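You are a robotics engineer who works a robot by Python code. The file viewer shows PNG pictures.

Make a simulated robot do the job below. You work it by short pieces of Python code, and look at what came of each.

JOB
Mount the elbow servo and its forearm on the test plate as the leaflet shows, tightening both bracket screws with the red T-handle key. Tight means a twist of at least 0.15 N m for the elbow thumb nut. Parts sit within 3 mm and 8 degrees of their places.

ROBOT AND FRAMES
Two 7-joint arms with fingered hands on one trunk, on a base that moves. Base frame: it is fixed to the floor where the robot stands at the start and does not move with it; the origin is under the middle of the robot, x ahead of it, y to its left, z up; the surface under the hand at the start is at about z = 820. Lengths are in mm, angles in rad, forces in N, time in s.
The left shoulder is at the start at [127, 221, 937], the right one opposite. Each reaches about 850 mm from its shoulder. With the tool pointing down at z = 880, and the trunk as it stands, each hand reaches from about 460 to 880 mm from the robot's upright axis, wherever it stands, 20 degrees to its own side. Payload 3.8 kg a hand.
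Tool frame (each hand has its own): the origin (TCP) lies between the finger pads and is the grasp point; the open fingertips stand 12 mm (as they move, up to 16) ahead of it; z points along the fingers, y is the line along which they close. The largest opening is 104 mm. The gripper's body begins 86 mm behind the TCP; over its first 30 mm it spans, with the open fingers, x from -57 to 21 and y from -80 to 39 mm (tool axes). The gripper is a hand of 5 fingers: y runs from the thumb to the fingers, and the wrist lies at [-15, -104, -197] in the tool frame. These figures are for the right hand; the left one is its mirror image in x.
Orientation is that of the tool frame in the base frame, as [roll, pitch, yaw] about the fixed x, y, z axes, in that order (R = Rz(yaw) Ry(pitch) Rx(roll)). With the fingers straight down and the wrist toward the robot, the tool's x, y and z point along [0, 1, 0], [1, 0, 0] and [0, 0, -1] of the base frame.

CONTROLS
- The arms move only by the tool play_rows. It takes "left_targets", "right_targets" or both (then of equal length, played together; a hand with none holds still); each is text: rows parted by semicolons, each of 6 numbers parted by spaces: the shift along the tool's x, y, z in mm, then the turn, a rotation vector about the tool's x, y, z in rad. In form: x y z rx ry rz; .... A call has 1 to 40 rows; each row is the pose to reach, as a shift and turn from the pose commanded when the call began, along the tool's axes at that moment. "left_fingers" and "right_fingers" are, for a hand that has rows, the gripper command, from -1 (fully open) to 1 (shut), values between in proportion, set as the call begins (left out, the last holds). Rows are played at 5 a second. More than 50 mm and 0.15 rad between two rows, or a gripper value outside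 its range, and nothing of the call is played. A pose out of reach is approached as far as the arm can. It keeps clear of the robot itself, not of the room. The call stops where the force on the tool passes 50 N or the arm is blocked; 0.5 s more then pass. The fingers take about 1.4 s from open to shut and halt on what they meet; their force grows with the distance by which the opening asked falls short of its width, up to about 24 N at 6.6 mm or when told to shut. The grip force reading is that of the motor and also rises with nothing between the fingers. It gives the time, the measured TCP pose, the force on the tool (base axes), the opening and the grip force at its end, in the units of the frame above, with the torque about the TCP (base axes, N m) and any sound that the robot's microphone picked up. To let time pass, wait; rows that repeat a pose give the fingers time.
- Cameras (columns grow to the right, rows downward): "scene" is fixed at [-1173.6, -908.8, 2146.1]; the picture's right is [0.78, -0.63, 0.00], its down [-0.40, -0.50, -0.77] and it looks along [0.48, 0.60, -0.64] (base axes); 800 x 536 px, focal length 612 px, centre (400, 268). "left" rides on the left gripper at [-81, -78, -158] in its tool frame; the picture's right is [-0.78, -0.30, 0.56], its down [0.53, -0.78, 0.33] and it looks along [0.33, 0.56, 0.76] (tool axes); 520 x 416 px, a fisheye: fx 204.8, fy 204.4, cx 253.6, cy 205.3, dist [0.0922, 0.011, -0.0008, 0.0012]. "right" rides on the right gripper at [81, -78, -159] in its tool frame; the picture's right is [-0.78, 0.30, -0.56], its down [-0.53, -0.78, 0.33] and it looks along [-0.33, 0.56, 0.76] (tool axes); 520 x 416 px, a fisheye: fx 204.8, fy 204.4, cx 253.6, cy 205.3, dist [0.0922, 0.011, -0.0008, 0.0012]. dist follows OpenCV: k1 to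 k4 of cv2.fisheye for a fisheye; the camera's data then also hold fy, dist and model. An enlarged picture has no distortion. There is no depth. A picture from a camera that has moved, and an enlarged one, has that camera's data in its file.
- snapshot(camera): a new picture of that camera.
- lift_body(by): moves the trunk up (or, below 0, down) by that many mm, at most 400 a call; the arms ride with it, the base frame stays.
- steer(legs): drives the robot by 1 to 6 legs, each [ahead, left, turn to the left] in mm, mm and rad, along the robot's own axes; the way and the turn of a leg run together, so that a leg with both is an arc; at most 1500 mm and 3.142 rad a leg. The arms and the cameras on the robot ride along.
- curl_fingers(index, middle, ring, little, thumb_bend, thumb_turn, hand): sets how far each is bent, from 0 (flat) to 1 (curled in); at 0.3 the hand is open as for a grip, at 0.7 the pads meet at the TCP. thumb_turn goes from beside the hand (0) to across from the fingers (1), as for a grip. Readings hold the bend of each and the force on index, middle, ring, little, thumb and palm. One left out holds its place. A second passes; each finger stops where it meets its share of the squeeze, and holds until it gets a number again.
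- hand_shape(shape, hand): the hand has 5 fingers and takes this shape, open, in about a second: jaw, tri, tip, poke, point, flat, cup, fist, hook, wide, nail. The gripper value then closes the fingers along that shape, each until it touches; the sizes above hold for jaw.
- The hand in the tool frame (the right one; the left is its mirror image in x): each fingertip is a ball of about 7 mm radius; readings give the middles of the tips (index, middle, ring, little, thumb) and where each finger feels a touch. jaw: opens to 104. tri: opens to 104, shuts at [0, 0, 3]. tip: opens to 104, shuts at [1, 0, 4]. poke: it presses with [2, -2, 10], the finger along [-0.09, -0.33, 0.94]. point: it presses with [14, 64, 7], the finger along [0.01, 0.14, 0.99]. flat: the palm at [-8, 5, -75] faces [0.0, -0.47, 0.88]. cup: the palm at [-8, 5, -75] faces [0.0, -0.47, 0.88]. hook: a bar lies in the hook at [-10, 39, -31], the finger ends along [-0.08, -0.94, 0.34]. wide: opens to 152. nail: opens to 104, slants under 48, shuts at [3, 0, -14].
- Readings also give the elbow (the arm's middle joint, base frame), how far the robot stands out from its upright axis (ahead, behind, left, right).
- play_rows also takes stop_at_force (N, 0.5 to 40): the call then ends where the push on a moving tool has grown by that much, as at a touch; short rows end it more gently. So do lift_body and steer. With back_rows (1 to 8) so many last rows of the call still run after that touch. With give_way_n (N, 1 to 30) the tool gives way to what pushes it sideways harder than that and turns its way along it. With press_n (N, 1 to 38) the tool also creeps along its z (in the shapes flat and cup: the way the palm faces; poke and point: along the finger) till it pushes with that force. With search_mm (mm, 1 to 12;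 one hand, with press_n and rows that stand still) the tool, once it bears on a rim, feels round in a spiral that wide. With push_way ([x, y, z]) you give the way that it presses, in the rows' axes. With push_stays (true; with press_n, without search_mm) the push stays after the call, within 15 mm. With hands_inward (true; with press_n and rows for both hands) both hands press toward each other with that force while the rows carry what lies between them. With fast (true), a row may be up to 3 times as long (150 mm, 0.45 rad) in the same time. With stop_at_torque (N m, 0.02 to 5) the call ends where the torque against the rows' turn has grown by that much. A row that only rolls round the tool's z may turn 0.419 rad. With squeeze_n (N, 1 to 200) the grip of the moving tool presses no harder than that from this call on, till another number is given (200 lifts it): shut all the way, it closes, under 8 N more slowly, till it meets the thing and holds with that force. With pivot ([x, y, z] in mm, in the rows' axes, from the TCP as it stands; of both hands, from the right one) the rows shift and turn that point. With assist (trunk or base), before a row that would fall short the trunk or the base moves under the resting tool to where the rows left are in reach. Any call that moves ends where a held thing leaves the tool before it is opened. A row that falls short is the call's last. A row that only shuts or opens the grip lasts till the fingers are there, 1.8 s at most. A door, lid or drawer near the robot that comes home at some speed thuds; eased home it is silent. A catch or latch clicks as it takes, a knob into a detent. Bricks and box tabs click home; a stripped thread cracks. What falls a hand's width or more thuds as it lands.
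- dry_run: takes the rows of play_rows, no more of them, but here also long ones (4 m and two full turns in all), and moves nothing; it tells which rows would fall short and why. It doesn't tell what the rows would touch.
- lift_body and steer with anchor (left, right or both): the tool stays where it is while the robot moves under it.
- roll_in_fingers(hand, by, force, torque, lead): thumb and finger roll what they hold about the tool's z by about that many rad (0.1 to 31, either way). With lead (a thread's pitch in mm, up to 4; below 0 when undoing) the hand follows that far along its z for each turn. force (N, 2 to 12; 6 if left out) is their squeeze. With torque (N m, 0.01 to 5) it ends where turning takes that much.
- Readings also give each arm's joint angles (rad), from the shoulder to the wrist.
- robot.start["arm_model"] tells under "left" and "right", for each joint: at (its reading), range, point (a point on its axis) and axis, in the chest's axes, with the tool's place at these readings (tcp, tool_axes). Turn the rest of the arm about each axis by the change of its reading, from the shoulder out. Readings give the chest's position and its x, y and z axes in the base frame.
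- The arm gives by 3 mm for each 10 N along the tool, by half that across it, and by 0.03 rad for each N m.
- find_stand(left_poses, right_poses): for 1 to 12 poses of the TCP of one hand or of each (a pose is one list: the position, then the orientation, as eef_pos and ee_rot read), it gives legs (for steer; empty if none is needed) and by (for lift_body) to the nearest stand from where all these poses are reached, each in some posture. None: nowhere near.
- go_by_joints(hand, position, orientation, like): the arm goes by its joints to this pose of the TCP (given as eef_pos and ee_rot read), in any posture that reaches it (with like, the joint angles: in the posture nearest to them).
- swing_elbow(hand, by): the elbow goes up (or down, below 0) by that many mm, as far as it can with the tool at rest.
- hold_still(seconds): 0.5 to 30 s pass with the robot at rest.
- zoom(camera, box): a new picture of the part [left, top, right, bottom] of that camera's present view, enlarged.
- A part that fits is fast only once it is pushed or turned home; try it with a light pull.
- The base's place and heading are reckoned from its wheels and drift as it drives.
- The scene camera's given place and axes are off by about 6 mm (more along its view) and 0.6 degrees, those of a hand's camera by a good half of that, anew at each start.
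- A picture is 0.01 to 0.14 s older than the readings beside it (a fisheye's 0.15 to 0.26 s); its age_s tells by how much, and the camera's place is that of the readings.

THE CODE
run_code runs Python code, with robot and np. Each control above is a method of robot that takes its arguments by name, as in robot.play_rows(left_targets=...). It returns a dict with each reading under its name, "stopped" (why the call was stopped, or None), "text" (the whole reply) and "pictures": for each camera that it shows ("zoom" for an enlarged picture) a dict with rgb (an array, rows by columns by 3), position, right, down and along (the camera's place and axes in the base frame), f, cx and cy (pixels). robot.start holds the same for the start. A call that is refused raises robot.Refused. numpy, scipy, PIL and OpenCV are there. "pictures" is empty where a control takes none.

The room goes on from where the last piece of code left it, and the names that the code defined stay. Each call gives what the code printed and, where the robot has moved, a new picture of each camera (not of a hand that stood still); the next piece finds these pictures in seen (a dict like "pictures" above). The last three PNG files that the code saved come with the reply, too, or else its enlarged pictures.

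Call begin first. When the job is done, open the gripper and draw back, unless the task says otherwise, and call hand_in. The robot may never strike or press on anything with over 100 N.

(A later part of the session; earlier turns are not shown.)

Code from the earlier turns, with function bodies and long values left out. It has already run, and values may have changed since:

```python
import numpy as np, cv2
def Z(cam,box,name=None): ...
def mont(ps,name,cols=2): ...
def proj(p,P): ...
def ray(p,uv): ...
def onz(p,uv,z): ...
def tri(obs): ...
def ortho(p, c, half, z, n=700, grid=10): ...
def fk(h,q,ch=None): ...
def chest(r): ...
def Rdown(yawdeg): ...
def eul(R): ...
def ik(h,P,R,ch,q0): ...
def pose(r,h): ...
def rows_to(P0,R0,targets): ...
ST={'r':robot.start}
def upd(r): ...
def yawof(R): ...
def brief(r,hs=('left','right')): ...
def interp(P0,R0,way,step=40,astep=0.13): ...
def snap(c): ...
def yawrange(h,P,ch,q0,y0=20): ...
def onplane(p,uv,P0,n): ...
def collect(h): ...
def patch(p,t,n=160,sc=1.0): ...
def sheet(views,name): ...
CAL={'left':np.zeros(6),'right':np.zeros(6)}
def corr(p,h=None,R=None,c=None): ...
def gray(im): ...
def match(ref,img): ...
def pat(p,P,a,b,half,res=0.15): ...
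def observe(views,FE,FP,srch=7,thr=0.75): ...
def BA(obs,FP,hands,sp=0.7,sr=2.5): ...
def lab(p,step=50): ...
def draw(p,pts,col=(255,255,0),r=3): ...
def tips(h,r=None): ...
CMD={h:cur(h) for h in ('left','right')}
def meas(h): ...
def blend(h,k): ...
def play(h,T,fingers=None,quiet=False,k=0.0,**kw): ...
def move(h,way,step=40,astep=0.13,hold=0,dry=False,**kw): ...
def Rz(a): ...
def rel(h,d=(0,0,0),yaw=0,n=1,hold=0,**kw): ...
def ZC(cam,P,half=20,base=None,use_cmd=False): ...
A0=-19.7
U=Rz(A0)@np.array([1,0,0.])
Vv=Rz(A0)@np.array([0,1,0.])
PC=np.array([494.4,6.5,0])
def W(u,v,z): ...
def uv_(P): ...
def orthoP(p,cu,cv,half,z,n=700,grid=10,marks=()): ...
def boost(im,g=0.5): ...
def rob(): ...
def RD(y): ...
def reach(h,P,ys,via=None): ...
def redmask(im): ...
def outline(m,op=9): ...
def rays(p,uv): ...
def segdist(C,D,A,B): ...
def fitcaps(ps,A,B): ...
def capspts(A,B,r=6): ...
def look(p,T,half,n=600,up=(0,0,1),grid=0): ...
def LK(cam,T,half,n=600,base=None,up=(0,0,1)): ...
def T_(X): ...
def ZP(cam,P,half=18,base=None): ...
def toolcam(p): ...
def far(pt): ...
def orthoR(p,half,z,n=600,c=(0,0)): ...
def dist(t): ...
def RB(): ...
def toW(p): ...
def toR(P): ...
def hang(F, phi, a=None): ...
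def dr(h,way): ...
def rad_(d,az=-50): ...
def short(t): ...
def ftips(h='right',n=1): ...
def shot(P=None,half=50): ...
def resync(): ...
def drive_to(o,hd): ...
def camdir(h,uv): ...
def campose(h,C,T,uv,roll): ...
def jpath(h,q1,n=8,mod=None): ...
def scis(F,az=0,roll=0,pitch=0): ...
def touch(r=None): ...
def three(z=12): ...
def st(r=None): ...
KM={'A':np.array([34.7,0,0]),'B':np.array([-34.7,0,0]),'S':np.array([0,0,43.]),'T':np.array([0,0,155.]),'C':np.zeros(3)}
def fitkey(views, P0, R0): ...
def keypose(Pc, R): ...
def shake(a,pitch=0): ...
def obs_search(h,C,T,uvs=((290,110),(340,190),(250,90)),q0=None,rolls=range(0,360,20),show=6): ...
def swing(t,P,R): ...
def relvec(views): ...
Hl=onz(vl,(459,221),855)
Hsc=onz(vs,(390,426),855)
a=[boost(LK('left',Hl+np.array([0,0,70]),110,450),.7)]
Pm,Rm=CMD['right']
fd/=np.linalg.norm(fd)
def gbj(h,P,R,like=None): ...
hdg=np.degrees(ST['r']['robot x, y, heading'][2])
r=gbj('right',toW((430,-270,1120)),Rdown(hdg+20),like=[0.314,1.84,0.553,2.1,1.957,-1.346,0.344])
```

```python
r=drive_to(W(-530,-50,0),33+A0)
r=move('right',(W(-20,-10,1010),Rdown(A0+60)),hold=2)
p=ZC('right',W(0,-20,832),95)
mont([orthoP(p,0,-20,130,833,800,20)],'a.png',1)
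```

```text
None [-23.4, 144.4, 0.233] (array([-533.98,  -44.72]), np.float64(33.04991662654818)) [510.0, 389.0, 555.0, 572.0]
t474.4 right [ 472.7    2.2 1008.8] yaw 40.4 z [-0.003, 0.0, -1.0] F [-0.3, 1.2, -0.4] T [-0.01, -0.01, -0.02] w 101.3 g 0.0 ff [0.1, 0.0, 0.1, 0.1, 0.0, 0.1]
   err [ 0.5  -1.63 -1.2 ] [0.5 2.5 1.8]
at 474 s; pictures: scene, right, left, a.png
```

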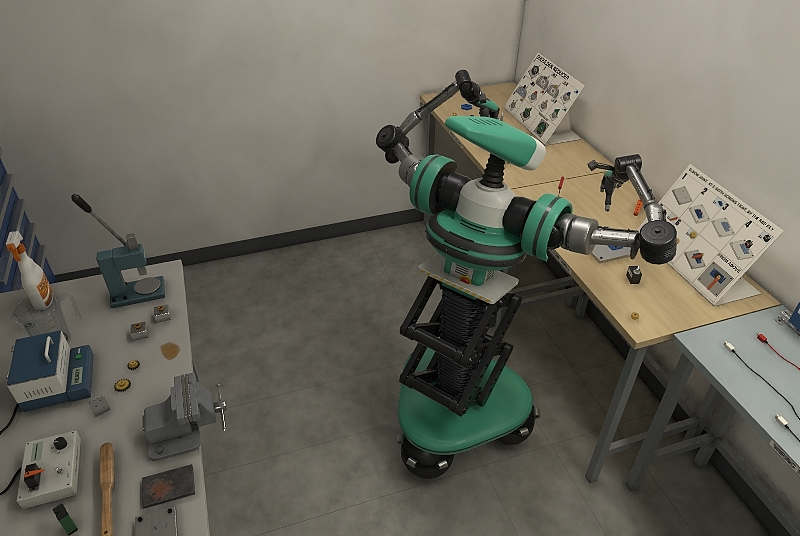

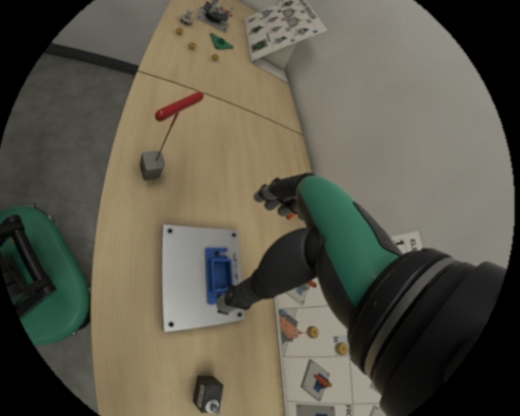

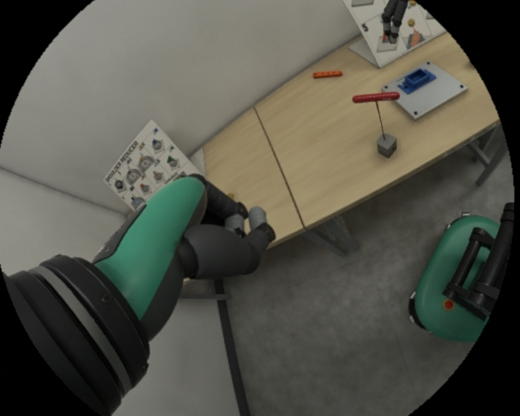

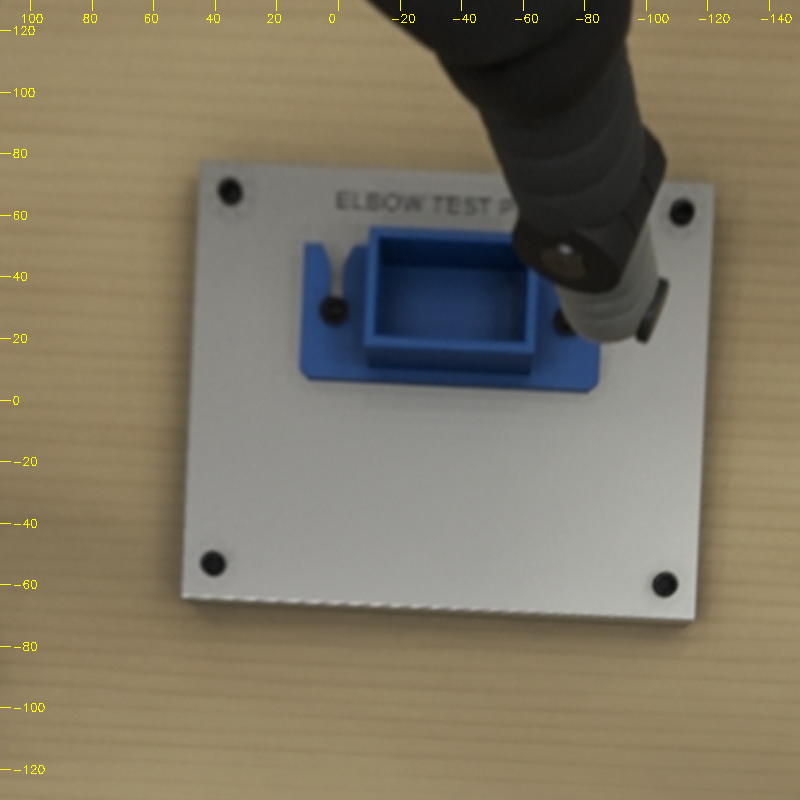

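```python
def setframe(c,ang):
    global PC,A0,U,Vv
    PC=W(c[0],c[1],0); A0=A0+ang; U=Rz(A0)@np.array([1,0,0.]); Vv=Rz(A0)@np.array([0,1,0.])
def blob(p,u,v,z,half=9):
    im=gray(pat(p,W(u,v,z),-Vv,U,half,0.15)); t=(im.min()+np.median(im))/2; m=(im<t).astype(np.uint8)
    m=cv2.morphologyEx(m,cv2.MORPH_CLOSE,np.ones((9,9),np.uint8)); n,l,s,c=cv2.connectedComponentsWithStats(m); k=1+np.argmax(s[1:,4]); n0=(im.shape[0]-1)/2
    return np.array([u-(c[k,1]-n0)*.15,v-(c[k,0]-n0)*.15]),s[k,4]*.15**2
CS=np.array([[60.5,73.5],[60.5,-73.5],[-60.5,73.5],[-60.5,-73.5]])
def reloc(p,idx=(0,1,2,3),z=834.5,apply=True):
    B=np.array([blob(p,*CS[i],z)[0] for i in idx]); M=CS[list(idx)]; a=M-M.mean(0); b_=B-B.mean(0)
    ang=np.degrees(np.arctan2((a[:,0]*b_[:,1]-a[:,1]*b_[:,0]).sum(),(a*b_).sum())); c=B.mean(0)-Rz(ang)[:2,:2]@M.mean(0)
    print('shift',c,'turn %.2f'%ang,'scale %.4f'%np.sqrt((b_**2).sum()/(a**2).sum()))
    if apply: setframe(c,ang)
setframe((4,-35.5),-2.7); reloc(p); print(PC,A0,rob())
print('screws',toR(W(21,37.5,836)),toR(W(21,-37.5,836)),'key',toR(W(-101,184,850)))
for v in (37.5,-37.5):
    print(reach('right',W(21,v,995),[60,90,120,150,170,190,205])); print(reach('right',W(21,v,995),[20,-10,-40,-60,-75,-90,-105]))
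k1=ZC('right',W(-101,184,940),62); k1h=ZC('right',W(-101,184,850),18)
r=move('right',(W(-85,160,1060),RD(140)),hold=2)
k2=ZC('right',W(-101,184,940),62); k2h=ZC('right',W(-101,184,850),18)
mont([lab(x) for x in (k1,k2,k1h,k2h)],'a.png')
```

```text
shift [-0.78 -0.03] turn 0.06 scale 0.9951
[485.46 -28.     0.  ] -22.34035285856108 (array([-536.39,  -34.04]), np.float64(35.69026948510926))
screws [ 494.43 -267.08  836.  ] [ 450.68 -327.99  836.  ] key [480.81 -76.92 850.  ]
every row is in reach
right hand would fall short: row 7 (row 7: joint 2, 6, 7 at its end (1 is at the shoulder); short by 1.0 mm and 0.14 rad; another posture of the arm r
every row is in reach
every row is in reach
t477.2 right [ 465.9  153.1 1060.7] yaw 117.5 z [-0.0, -0.002, -1.0] F [-0.4, -0.1, 0.8] T [0.01, -0.02, 0.02] w 101.3 g 0.1 ff [0.1, 0.0, 0.0, 0.1, 0.1, 0.1]
   err [-1.76  0.8   0.7 ] [-1.9  0.1 -3.2]
at 477 s; pictures: scene, right, a.png
```

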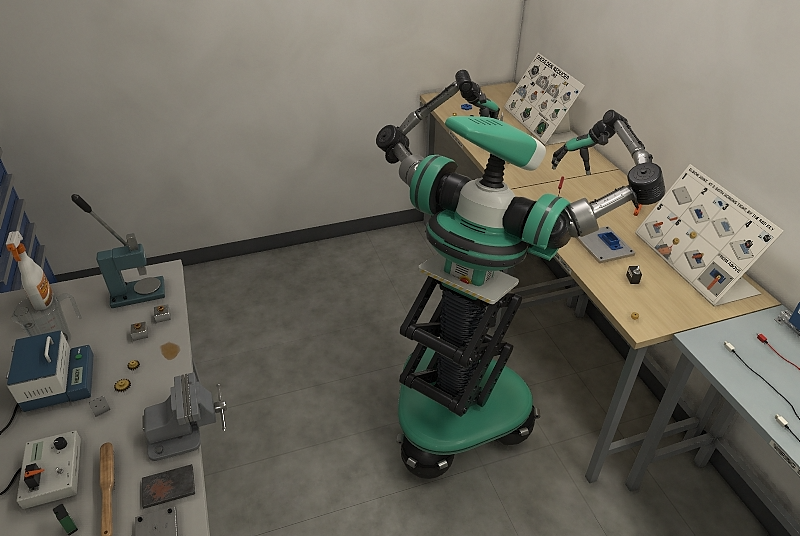

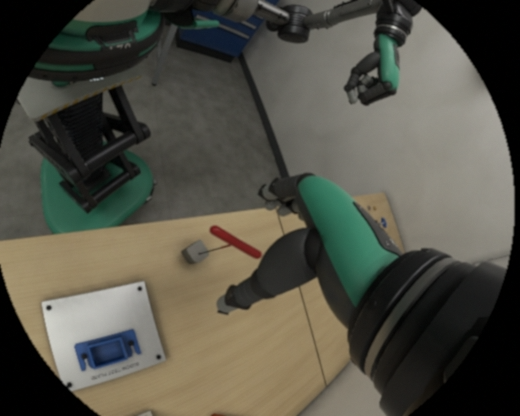

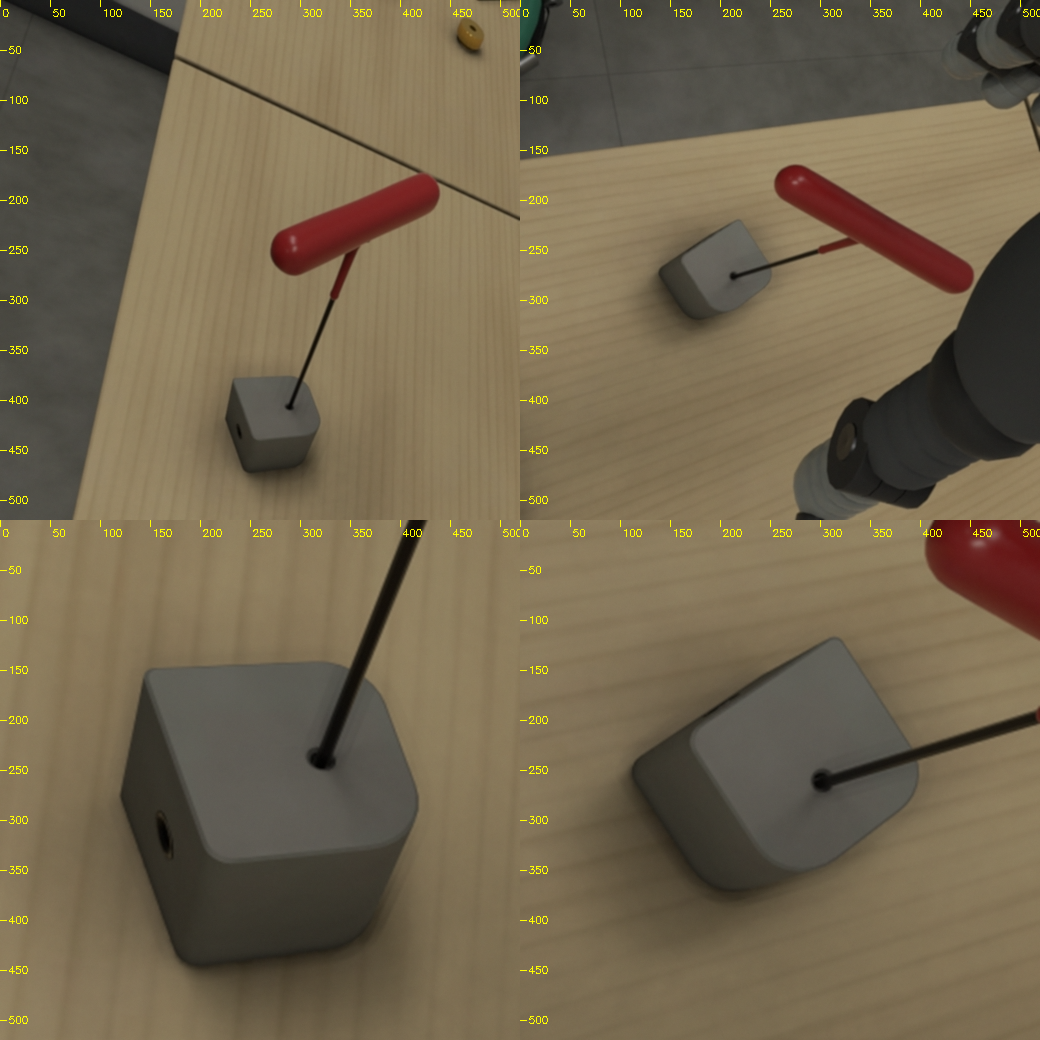

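```python
CAL['right'][2]=-6.0
for p in (k1,k2,k1h,k2h): p['position']=p['position']+np.array([0,0,6.])
HO,e=tri([(k1h,(321,240)),(k2h,(302,260))]); print('hole',uv_(HO),e)
KM['H']=np.array([0,0,128.])
Rk0=np.column_stack([-(np.cos(np.radians(50))*U+np.sin(np.radians(50))*Vv),np.zeros(3),[0,0,-1]]); Rk0[:,1]=np.cross(Rk0[:,2],Rk0[:,0])
Pk,Rk=fitkey([(k1,{'A':(291,253),'B':(423,191),'S':(334,298),'H':(289,407)},1),(k2,{'A':(274,184),'B':(436,276),'S':(299,251),'H':(213,276)},1)],W(-101,184,988),Rk0)
print(uv_(Pk),'yaw',yawof(Rk)-A0,Rk[:,2])
hd_=-Rk[:,0]; print(np.degrees(np.arctan2(hd_@Vv,hd_@U)))
Cc=W(-101,184,0)+np.r_[(hd_*np.array([1,1,0]))[:2]*330,1010]
print(toR(Cc)); Cc=W(-101,184,0)+Rz(40)@np.r_[(hd_*np.array([1,1,0]))[:2]*300,1010]; print(toR(Cc))
oc=obs_search('left',toW((470,200,1020)),Pk,uvs=((290,110),(350,190),(230,90)),q0=np.array(ST['r']['left_joint angles']),show=8)
```

```text
hole [-96.41 187.02 863.05] [np.float64(1.079230414523851), np.float64(1.0792640336603188)]
fit rms 0.21 [ 0.3  1.1  0.8 -0.3 -1.1 -0.8]
[-92.95 186.74 998.26] yaw 142.0210373988666 [-0.04 -0.01 -1.  ]
52.03323434636089
[ 797.26   15.87 1010.  ]
[ 646.96  172.61 1010.  ]
0 1.32 (290, 110) 320 [ 0.78  0.8  -0.69  1.71  2.28 -1.21  0.07] mg 0.58 tcp [-225.  253.  905.] wr [-286.  466.  935.] elb [-612.  426.  917.]
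1 1.34 (290, 110) 340 [ 0.85  0.72 -0.66  1.6   2.15 -1.25 -0.2 ] mg 0.71 tcp [-196.  279.  891.] wr [-263.  484.  951.] elb [-585.  423.  914.]
2 1.34 (230, 90) 20 [ 0.84  0.71 -0.72  1.62  2.34 -1.47 -0.1 ] mg 0.52 tcp [-254.  242.  913.] wr [-257.  464.  934.] elb [-583.  420.  910.]
3 1.36 (230, 90) 40 [ 0.94  0.65 -0.72  1.52  2.18 -1.51 -0.36] mg 0.50 tcp [-226.  267.  888.] wr [-235.  481.  956.] elb [-557.  422.  919.]
4 1.40 (290, 110) 300 [ 0.75  0.91 -0.75  1.84  2.45 -1.12  0.32] mg 0.41 tcp [-249.  231.  932.] wr [-311.  446.  931.] elb [-640.  433.  930.]
5 1.41 (230, 90) 0 [ 0.76  0.79 -0.73  1.75  2.53 -1.37  0.15] mg 0.34 tcp [-274.  222.  949.] wr [-284.  444.  922.] elb [-612.  421.  910.]
6 1.43 (290, 110) 0 [ 0.94  0.68 -0.67  1.53  2.08 -1.24 -0.48] mg 0.77 tcp [-164.  305.  891.] wr [-245.  496.  975.] elb [-563.  428.  924.]
7 1.45 (230, 90) 60 [ 1.03  0.62 -0.73  1.46  2.04 -1.49 -0.61] mg 0.51 tcp [-192.  296.  878.] wr [-220.  490.  987.] elb [-538.  427.  933.]
at 477 s; pictures: none, as the robot has not moved
```

```python
P,R=campose('left',toW((470,230,1010)),Pk,(290,110),325)
print(uv_(P),dr('left',[(P,R)]))
r=move('left',[(P+np.array([0,0,90]),R),(P,R)],hold=1)
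upd(robot.hand_shape(shape='tri',hand='right'))
RG=Rdown(yawof(Rk)); zt=Rk[:,2]; RK=Rk.copy()
if RK[:,1]@RG[:,1]<0: RK=RK@Rz(180)
print(yawof(RK)-A0)
r=move('right',(Pk-30*zt,RK),fingers=0.3,hold=3)
k3=LK('right',Pk,45); kl=LK('left',Pk-10*zt,45)
mont([lab(boost(k3,.7)),lab(boost(kl,.7))],'a.png',2)
print(uv_(kl['position']),kl['along'])
```

```text
[-229.81  283.24  893.95] every row is in reach
t480.5 left [379.2 320.3 892.9] yaw -35.6 z [-0.531, -0.795, -0.295] F [0.4, 0.1, -0.5] T [0.02, 0.0, 0.02] w 96.3 g 0.0 ff [0.0, 0.1, 0.1, 0.1, 0.0, 0.1]
   err [-1.36 -1.03 -1.05] [-3.6 -0.5 -2. ]
142.0210373988666
t482.9 right [ 472.4  180.4 1026.1] yaw 119.7 z [-0.036, -0.014, -0.999] F [-1.2, -0.3, 0.3] T [0.0, -0.01, 0.02] w 36.3 g 0.0 ff [0.0, 0.0, 0.0, 0.0, 0.0, 0.0]
   err [ 0.87 -0.06 -2.14] [-0.2  0.2  0.4]
[-289.98  427.9  1008.9 ] [ 0.29 -0.96 -0.  ]
at 483 s; pictures: scene, right, left, a.png
```

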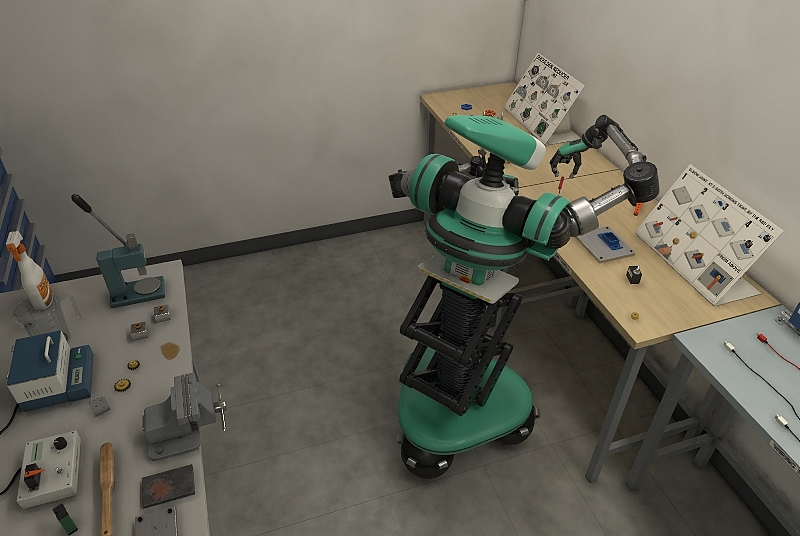

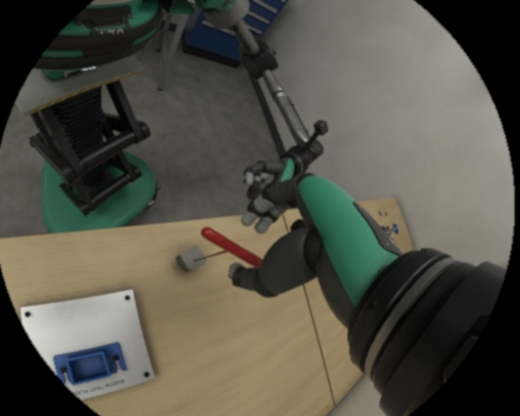

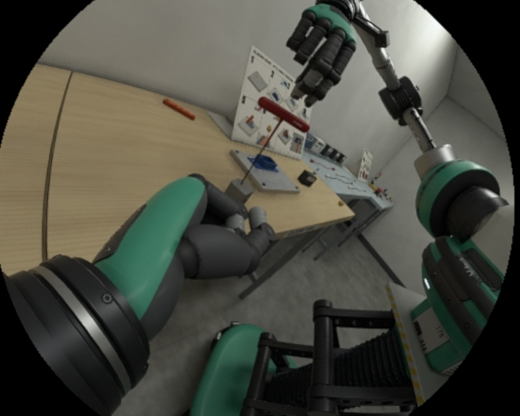

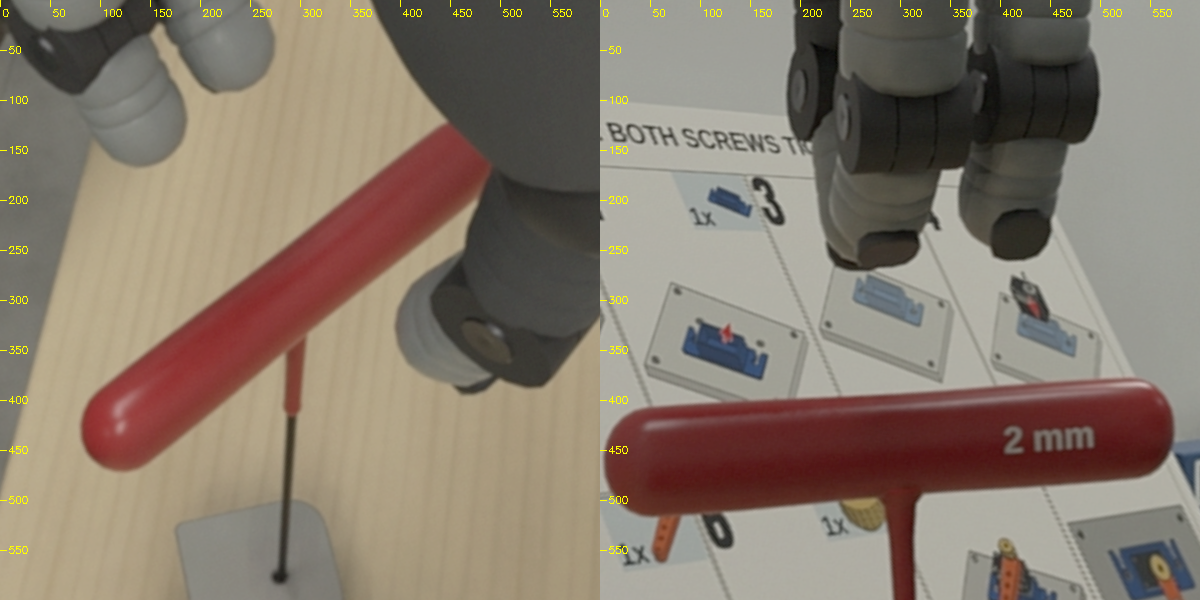

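```python
r=rel('right',35*zt,n=6,hold=1,stop_at_force=3)
r=rel('right',hold=3,fingers=0.6,quiet=True)
PH=Pk+10*zt
def two(n=500,half=45): return [lab(boost(LK('right',PH,half,n),.7)),lab(boost(LK('left',PH,half,n),.7))]
a=two()
def st(h='right'):
    r=ST['r']; print(r['time_s'],r[h+'_force'],r[h+'_wrist_torque'],'w',r[h+'_grip_width'],r[h+'_finger forces'],[r[h+'_fingertips'][i] for i in (0,1,2,4)],touch(r),r.get('heard') or '')
mont(a,'a.png',2)
```

```text
t484.7 right [469.1 178.9 992.7] yaw 119.7 z [-0.038, -0.015, -0.999] F [-0.2, 0.6, 0.1] T [-0.01, -0.01, 0.02] w 36.4 g 0.1 ff [0.1, 0.0, 0.1, 0.0, 0.1, 0.1]
   err [-1.45 -1.06  0.08] [-1.1  1.9  0.2]
at 487 s; pictures: scene, right, a.png
```

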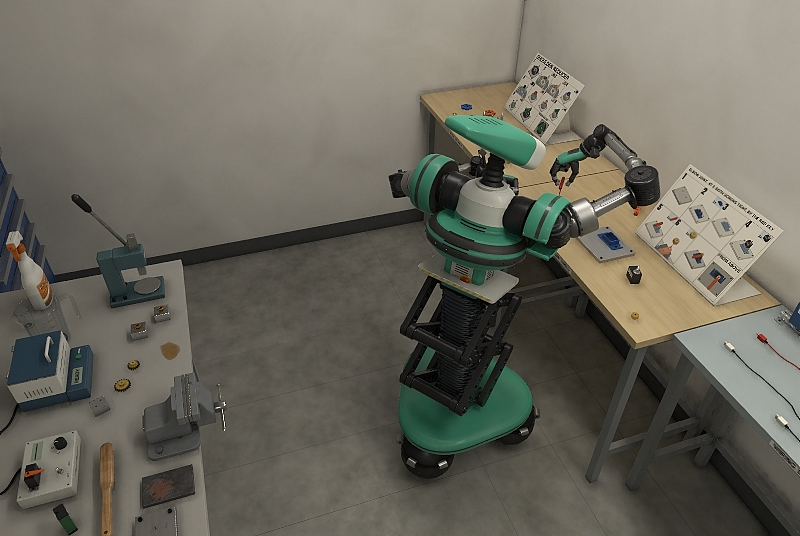

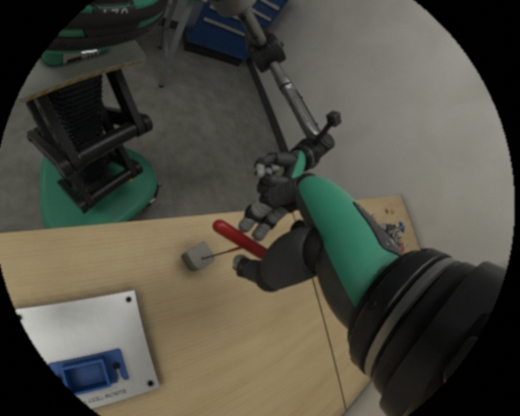

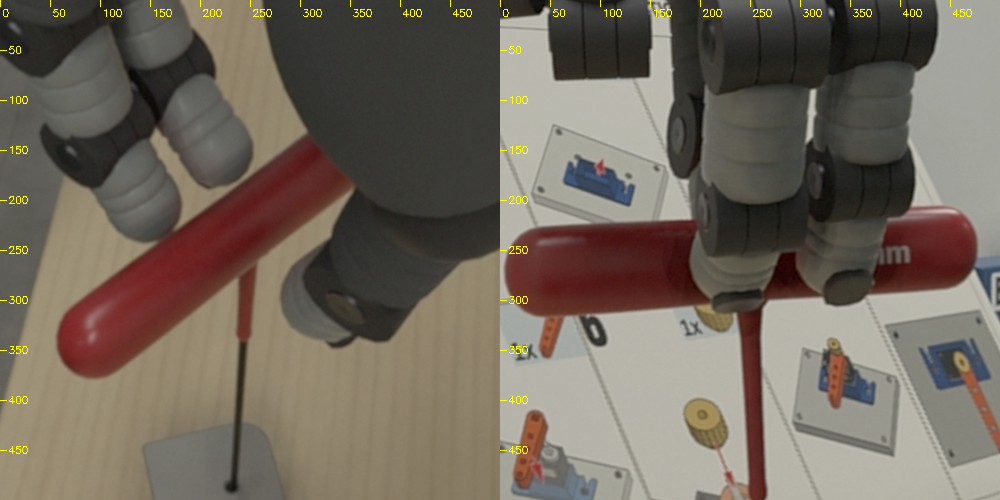

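```python
r=rel('right',0.8*RK[:,1],hold=3,fingers=1,squeeze_n=9,quiet=True); st()
ims=two(450)
r=rel('right',-8*zt,n=3,hold=1,quiet=True); st()
for i in range(8):
    r=upd(robot.hold_still(seconds=2)); st()
    if i in (1,4,7): ims+=two(450)
mont(ims,'a.png',4)
```

```text
488.7 [0.1, 0.3, 0.3] [0.01, 0.01, -0.01] w 8.7 [3.9, 4.0, 0.0, 0.1, 8.1, 0.0] [[9.4, 10.4, 3.8], [-8.3, 11.8, 3.8], [-25.2, -6.8, -63.4], [0.2, -11.9, 2.9]] ['right_touch: [[9.6, 5.8, 4.1], [-8.7, 6.0, 3.6], -, -, [-0.4, -7.3, 1.9]]'] 
489.7 [0.3, -0.1, 0.0] [0.02, -0.01, -0.01] w 8.7 [4.0, 4.0, 0.0, 0.1, 8.0, 0.0] [[9.4, 10.4, 3.8], [-8.3, 11.8, 3.8], [-24.7, -4.9, -65.3], [0.2, -11.9, 2.9]] ['right_touch: [[8.7, 6.0, 3.2], [-7.9, 5.3, 4.1], -, -, [0.6, -6.9, 2.9]]'] 
491.7 [0.0, 0.5, -0.4] [-0.04, 0.0, 0.0] w 8.7 [4.0, 4.0, 0.0, 0.1, 8.0, 0.0] [[9.4, 10.4, 3.8], [-8.3, 11.8, 3.8], [-24.7, -4.9, -65.3], [0.2, -11.9, 2.9]] ['right_touch: [[9.0, 5.8, 3.8], [-8.5, 5.4, 3.6], -, -, [-0.1, -7.2, 3.3]]'] 
493.7 [0.1, 0.6, -0.1] [0.01, 0.0, 0.0] w 8.7 [3.7, 4.2, 0.0, 0.0, 7.7, 0.0] [[9.4, 10.4, 3.8], [-8.4, 10.6, 4.1], [-24.7, -4.9, -65.3], [0.2, -11.9, 2.9]] ['right_touch: [[8.9, 5.1, 3.5], [-9.9, 6.4, 3.8], -, -, [0.0, -7.1, 3.1]]'] 
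495.7 [-0.3, -0.1, -0.6] [0.02, 0.01, 0.01] w 8.7 [3.7, 4.2, 0.0, 0.0, 7.6, 0.0] [[9.4, 10.4, 3.8], [-8.4, 10.6, 4.1], [-24.7, -4.9, -65.3], [0.2, -11.9, 2.9]] ['right_touch: [[7.7, 5.2, 3.6], [-9.1, 6.1, 4.7], -, -, [-0.1, -7.3, 3.8]]'] 
497.7 [0.6, 0.9, -0.7] [0.0, 0.03, 0.01] w 8.7 [3.7, 4.2, 0.0, 0.0, 7.7, 0.0] [[9.4, 10.4, 3.8], [-8.4, 10.6, 4.1], [-24.7, -4.9, -65.3], [0.2, -11.9, 2.9]] ['right_touch: [[8.3, 5.5, 3.6], [-8.8, 5.8, 4.3], -, -, [0.0, -7.4, 3.3]]'] 
499.7 [-0.1, 0.0, -1.0] [-0.01, -0.04, 0.01] w 8.4 [3.4, 4.0, 0.1, 0.0, 7.6, 0.1] [[9.4, 10.4, 3.8], [-9.9, 10.4, 4.0], [-24.7, -4.9, -65.3], [0.2, -11.9, 2.9]] ['right_touch: [[8.2, 4.8, 4.1], [-10.2, 4.9, 3.8], -, -, [-1.6, -6.7, 4.0]]'] 
501.7 [0.0, 0.2, -0.5] [-0.02, -0.01, -0.01] w 8.3 [3.5, 4.5, 0.0, 0.0, 8.0, 0.0] [[9.4, 10.4, 3.8], [-9.3, 9.7, 3.7], [-24.7, -4.9, -65.3], [-1.2, -11.5, 2.5]] ['right_touch: [[8.8, 4.7, 3.6], [-9.2, 5.3, 4.1], -, -, [-1.2, -6.0, 4.1]]'] 
503.7 [-0.1, 0.4, 0.1] [0.03, 0.0, -0.02] w 8.3 [3.4, 4.5, 0.1, 0.1, 7.9, 0.0] [[9.4, 10.4, 3.8], [-9.3, 9.7, 3.7], [-24.7, -4.9, -65.3], [-1.2, -11.5, 2.5]] ['right_touch: [[9.4, 4.2, 4.1], [-8.8, 4.5, 3.4], -, -, [-1.0, -6.7, 4.2]]'] 
505.7 [-0.6, 0.5, -0.3] [-0.02, 0.01, -0.01] w 8.3 [3.5, 4.5, 0.1, 0.0, 8.0, 0.1] [[9.4, 10.4, 3.8], [-9.3, 9.7, 3.7], [-24.7, -4.9, -65.3], [-1.2, -11.5, 2.5]] ['right_touch: [[9.5, 5.0, 3.8], [-9.4, 4.9, 3.3], -, -, [-1.4, -6.8, 4.2]]']
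at 506 s; pictures: scene, right, a.png
```

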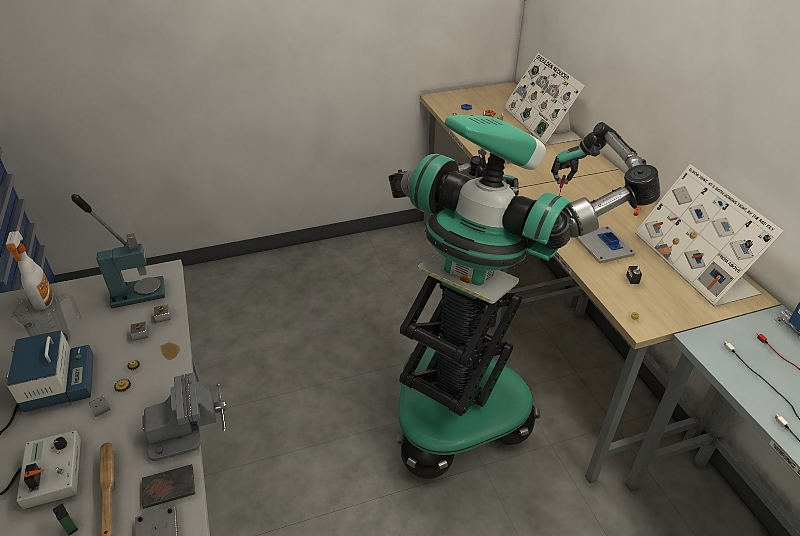

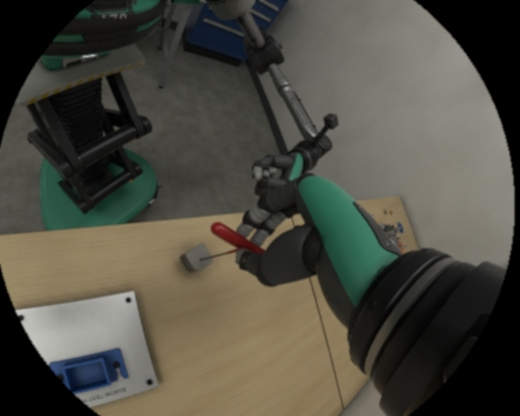

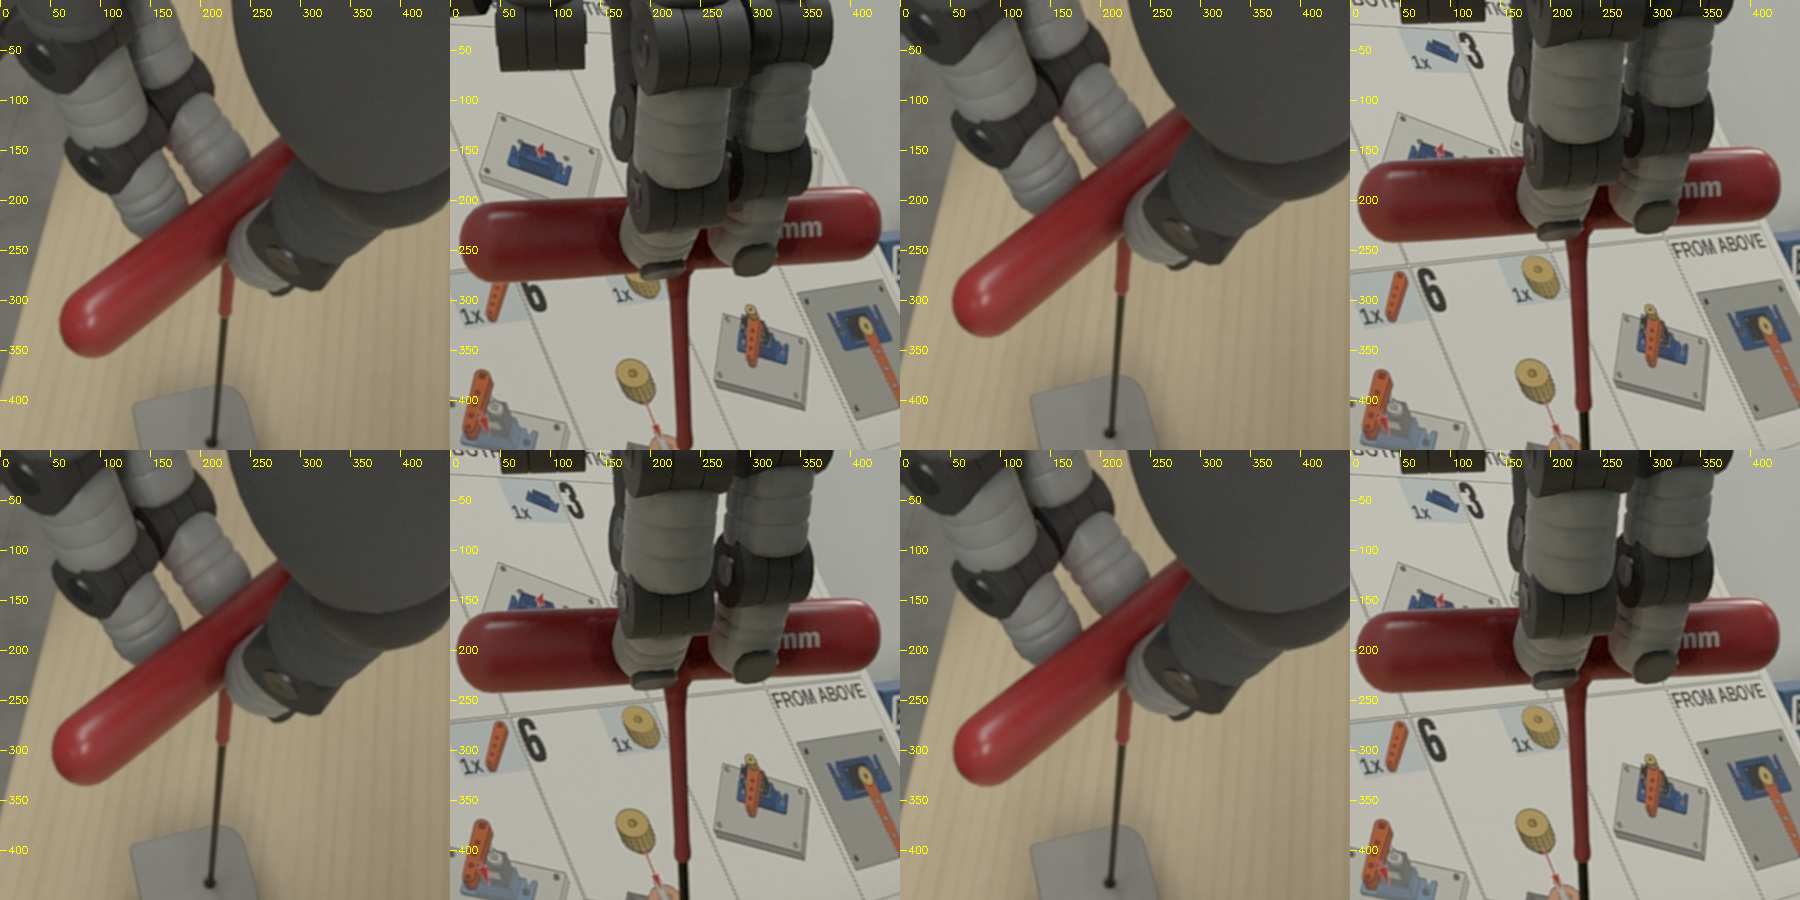

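```python
ims=[]
for i in range(8):
    r=upd(robot.hold_still(seconds=5)); st()
    if i%2: ims+=two(450)
    if max(r['right_finger forces'])<4: break
mont(ims,'a.png',4)
```

```text
510.7 [0.7, 0.1, -0.7] [-0.03, 0.03, -0.02] w 8.5 [2.9, 4.8, 0.0, 0.0, 7.3, 0.0] [[9.3, 9.7, 3.4], [-9.3, 9.7, 3.7], [-24.7, -4.9, -65.3], [-1.2, -11.5, 2.5]] ['right_touch: [[8.7, 4.7, 3.4], [-10.1, 4.8, 3.6], -, -, [-1.5, -7.1, 2.8]]'] 
515.7 [-0.2, 0.3, -0.1] [0.02, 0.02, -0.03] w 9.6 [3.2, 4.1, 0.0, 0.1, 7.3, 0.1] [[8.2, 10.7, 3.6], [-9.3, 9.7, 3.7], [-24.7, -4.9, -65.3], [-0.3, -12.1, 2.1]] ['right_touch: [[8.3, 4.4, 3.7], [-9.0, 4.2, 3.5], -, -, [-1.6, -7.8, 2.9]]'] 
520.7 [-0.6, 0.6, -0.7] [-0.02, 0.02, 0.0] w 9.6 [3.4, 4.1, 0.0, 0.1, 7.3, 0.0] [[8.2, 10.7, 3.6], [-9.3, 9.7, 3.7], [-24.7, -4.9, -65.3], [-0.3, -12.1, 2.1]] ['right_touch: [[8.3, 5.2, 4.1], [-8.5, 4.8, 3.7], -, -, [-1.5, -7.5, 2.8]]'] 
525.7 [-0.4, 0.9, -0.3] [0.02, 0.01, -0.01] w 9.2 [3.3, 4.1, 0.1, 0.0, 7.3, 0.1] [[8.2, 10.7, 3.6], [-9.3, 9.7, 3.7], [-24.7, -4.9, -65.3], [-1.6, -11.8, 3.0]] ['right_touch: [[8.1, 5.0, 3.6], [-8.7, 4.9, 3.8], -, -, [-0.8, -7.2, 2.7]]'] 
530.7 [-0.1, 0.5, -0.1] [0.03, 0.04, -0.04] w 9.2 [3.2, 4.0, 0.1, 0.0, 7.2, 0.1] [[8.2, 10.7, 3.6], [-9.3, 9.7, 3.7], [-24.7, -4.9, -65.3], [-1.6, -11.8, 3.0]] ['right_touch: [[8.5, 5.0, 4.3], [-8.4, 5.3, 3.4], -, -, [-0.5, -6.9, 3.0]]'] 
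535.7 [-0.4, 1.3, -0.1] [0.02, -0.02, 0.02] w 9.2 [3.2, 3.9, 0.0, 0.0, 7.2, 0.0] [[8.2, 10.7, 3.6], [-9.3, 9.7, 3.7], [-24.7, -4.9, -65.3], [-1.6, -11.8, 3.0]] ['right_touch: [[8.3, 4.5, 3.9], [-8.9, 5.4, 3.8], -, -, [-1.9, -7.2, 3.1]]'] 
540.7 [0.0, 0.5, -0.3] [-0.02, -0.01, -0.03] w 9.2 [3.2, 4.0, 0.0, 0.0, 7.2, 0.0] [[8.2, 10.7, 3.6], [-9.3, 9.7, 3.7], [-24.7, -4.9, -65.3], [-1.6, -11.8, 3.0]] ['right_touch: [[8.0, 5.4, 3.6], [-9.1, 5.1, 4.4], -, -, [-1.0, -6.9, 3.1]]'] 
545.7 [-0.2, -0.5, -0.3] [0.0, -0.01, 0.02] w 9.2 [3.2, 4.0, 0.0, 0.1, 7.2, 0.0] [[8.2, 10.7, 3.6], [-9.3, 9.7, 3.7], [-24.7, -4.9, -65.3], [-1.6, -11.8, 3.0]] ['right_touch: [[8.2, 5.0, 4.2], [-9.0, 4.9, 3.8], -, -, [-0.2, -6.7, 3.2]]']
at 546 s; pictures: scene, a.png
```

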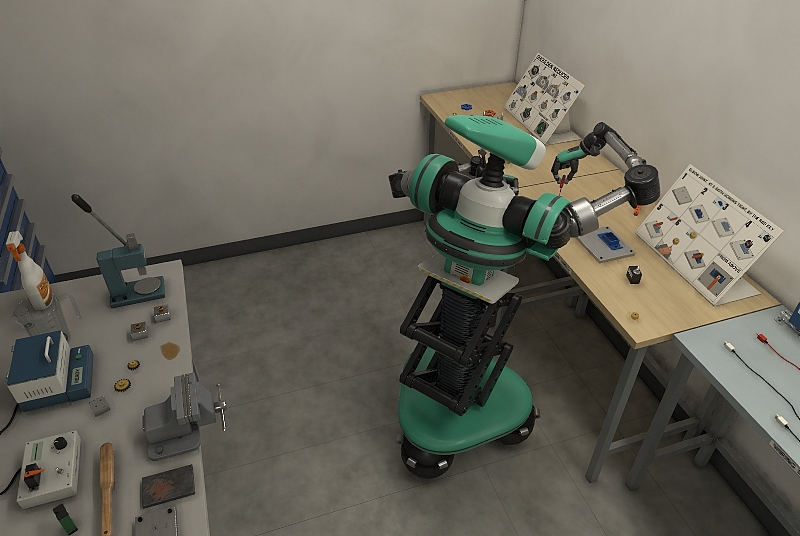

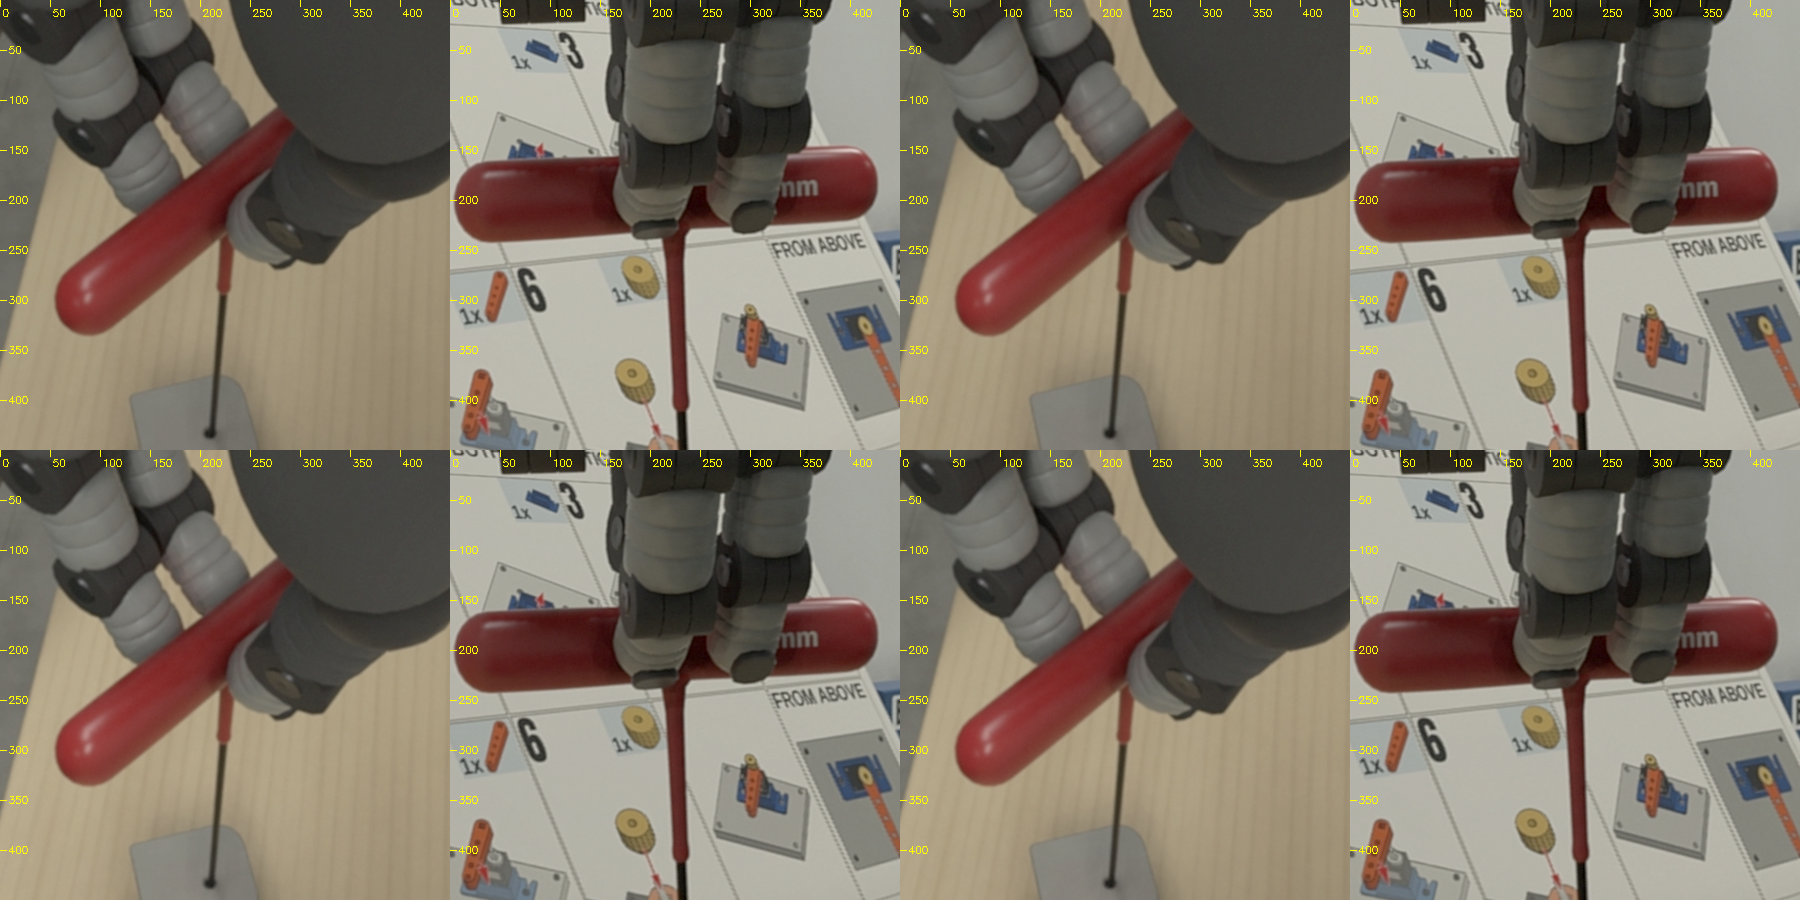

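```python
KHOME2=(CMD['right'][0]+8*zt,CMD['right'][1].copy())
r=rel('right',-32*zt,n=8,hold=1,quiet=True); st()
r=upd(robot.hold_still(seconds=2)); st()
tipA=LK('right',HO,25,450); tipB=LK('left',HO+np.array([0,0,60]),90,450)
mont([lab(boost(tipA,.7)),lab(boost(tipB,.7))],'a.png')
SC={'L':W(21,37.5,844),'R':W(21,-37.5,844)}
print(toR(W(-200,55,940)),ST['r']['chest position'])
oc=obs_search('left',W(-200,55,940),W(21,0,844),uvs=((290,110),(350,190),(230,90),(330,280)),q0=np.array(ST['r']['left_joint angles']),show=14)
```

```text
547.8 [0.5, -0.3, -0.1] [0.01, 0.02, 0.02] w 9.2 [3.0, 4.0, 0.0, 0.0, 7.3, 0.0] [[8.2, 10.7, 3.6], [-9.3, 9.7, 3.7], [-24.7, -4.9, -65.3], [-1.6, -11.8, 3.0]] ['right_touch: [[7.9, 5.1, 2.8], [-9.2, 5.1, 4.2], -, -, [-0.5, -6.6, 3.2]]'] 
549.8 [0.0, 0.2, 0.2] [-0.03, -0.02, 0.03] w 9.2 [3.2, 4.0, 0.1, 0.0, 7.1, 0.1] [[8.2, 10.7, 3.6], [-9.3, 9.7, 3.7], [-24.7, -4.9, -65.3], [-1.6, -11.8, 3.0]] ['right_touch: [[8.0, 5.2, 3.7], [-8.8, 5.4, 3.9], -, -, [-1.1, -6.9, 2.6]]'] 
[ 325.15 -123.94  940.  ] [6.8, 152.1, 1097.6]
0 1.88 (230, 90) 60 [ 0.81  0.17 -1.49  1.81  2.83  0.32 -0.12] mg 0.03 tcp [-110. -102.  871.] wr [-271.   53.  860.] elb [-485.  303.  850.]
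1 1.89 (230, 90) 40 [ 0.52  0.04 -1.29  1.8   2.76  0.31 -0.08] mg 0.11 tcp [ -92. -104.  912.] wr [-274.   19.  872.] elb [-521.  229.  813.]
2 1.91 (330, 280) 120 [ 1.07  0.11 -1.15  1.75  0.96 -0.5  -0.72] mg 0.51 tcp [-15.  -4. 938.] wr [-176.  136. 1006.] elb [-426.  326.  908.]
3 1.95 (330, 280) 140 [ 1.22  0.08 -1.26  1.73  1.   -0.62 -0.89] mg 0.48 tcp [-24. -27. 930.] wr [-173.  108. 1029.] elb [-400.  330.  942.]
4 1.98 (230, 90) 20 [ 0.26 -0.14 -1.14  1.78  2.65  0.3   0.01] mg 0.21 tcp [-72. -90. 951.] wr [-272.   -9.  893.] elb [-548.  148.  805.]
5 1.99 (230, 90) 160 [ 0.95  0.25 -1.17  1.82  0.71 -1.12  0.55] mg 0.65 tcp [-111.   72.  769.] wr [-204.  161.  951.] elb [-471.  343.  883.]
6 2.02 (230, 90) 180 [ 1.13  0.24 -1.26  1.81  0.67 -1.22  0.41] mg 0.64 tcp [-93. 109. 788.] wr [-193.  153.  983.] elb [-442.  358.  920.]
7 2.02 (230, 90) 140 [ 0.76  0.23 -1.09  1.83  0.74 -1.02  0.68] mg 0.63 tcp [-124.   28.  764.] wr [-219.  158.  919.] elb [-500.  316.  850.]
8 2.04 (330, 280) 160 [ 1.35  0.02 -1.36  1.72  1.01 -0.75 -1.04] mg 0.42 tcp [-36. -45. 915.] wr [-176.   74. 1043.] elb [-378.  325.  974.]
9 2.08 (330, 280) 40 [ 0.71  0.23 -1.15  1.79  2.21  0.45 -1.15] mg 0.63 tcp [-13.  81. 894.] wr [-229.  141.  882.] elb [-510.  306.  840.]
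10 2.10 (230, 90) 200 [ 1.3   0.2  -1.36  1.79  0.61 -1.3   0.27] mg 0.60 tcp [-73. 136. 818.] wr [-185.  133. 1012.] elb [-414.  363.  960.]
11 2.10 (330, 280) 60 [ 0.98  0.3  -1.31  1.78  2.29  0.4  -1.26] mg 0.57 tcp [ -8.  66. 915.] wr [-213.  157.  910.] elb [-476.  354.  889.]
12 2.11 (230, 90) 120 [ 0.64  0.21 -1.07  1.83  0.78 -0.86  0.86] mg 0.61 tcp [-130.  -16.  774.] wr [-235.  143.  891.] elb [-522.  294.  831.]
13 2.15 (330, 280) 20 [ 0.59  0.18 -1.14  1.78  2.15  0.62 -0.9 ] mg 0.58 tcp [-22.  88. 870.] wr [-244.  114.  862.] elb [-527.  279.  824.]
at 550 s; pictures: scene, right, a.png
```

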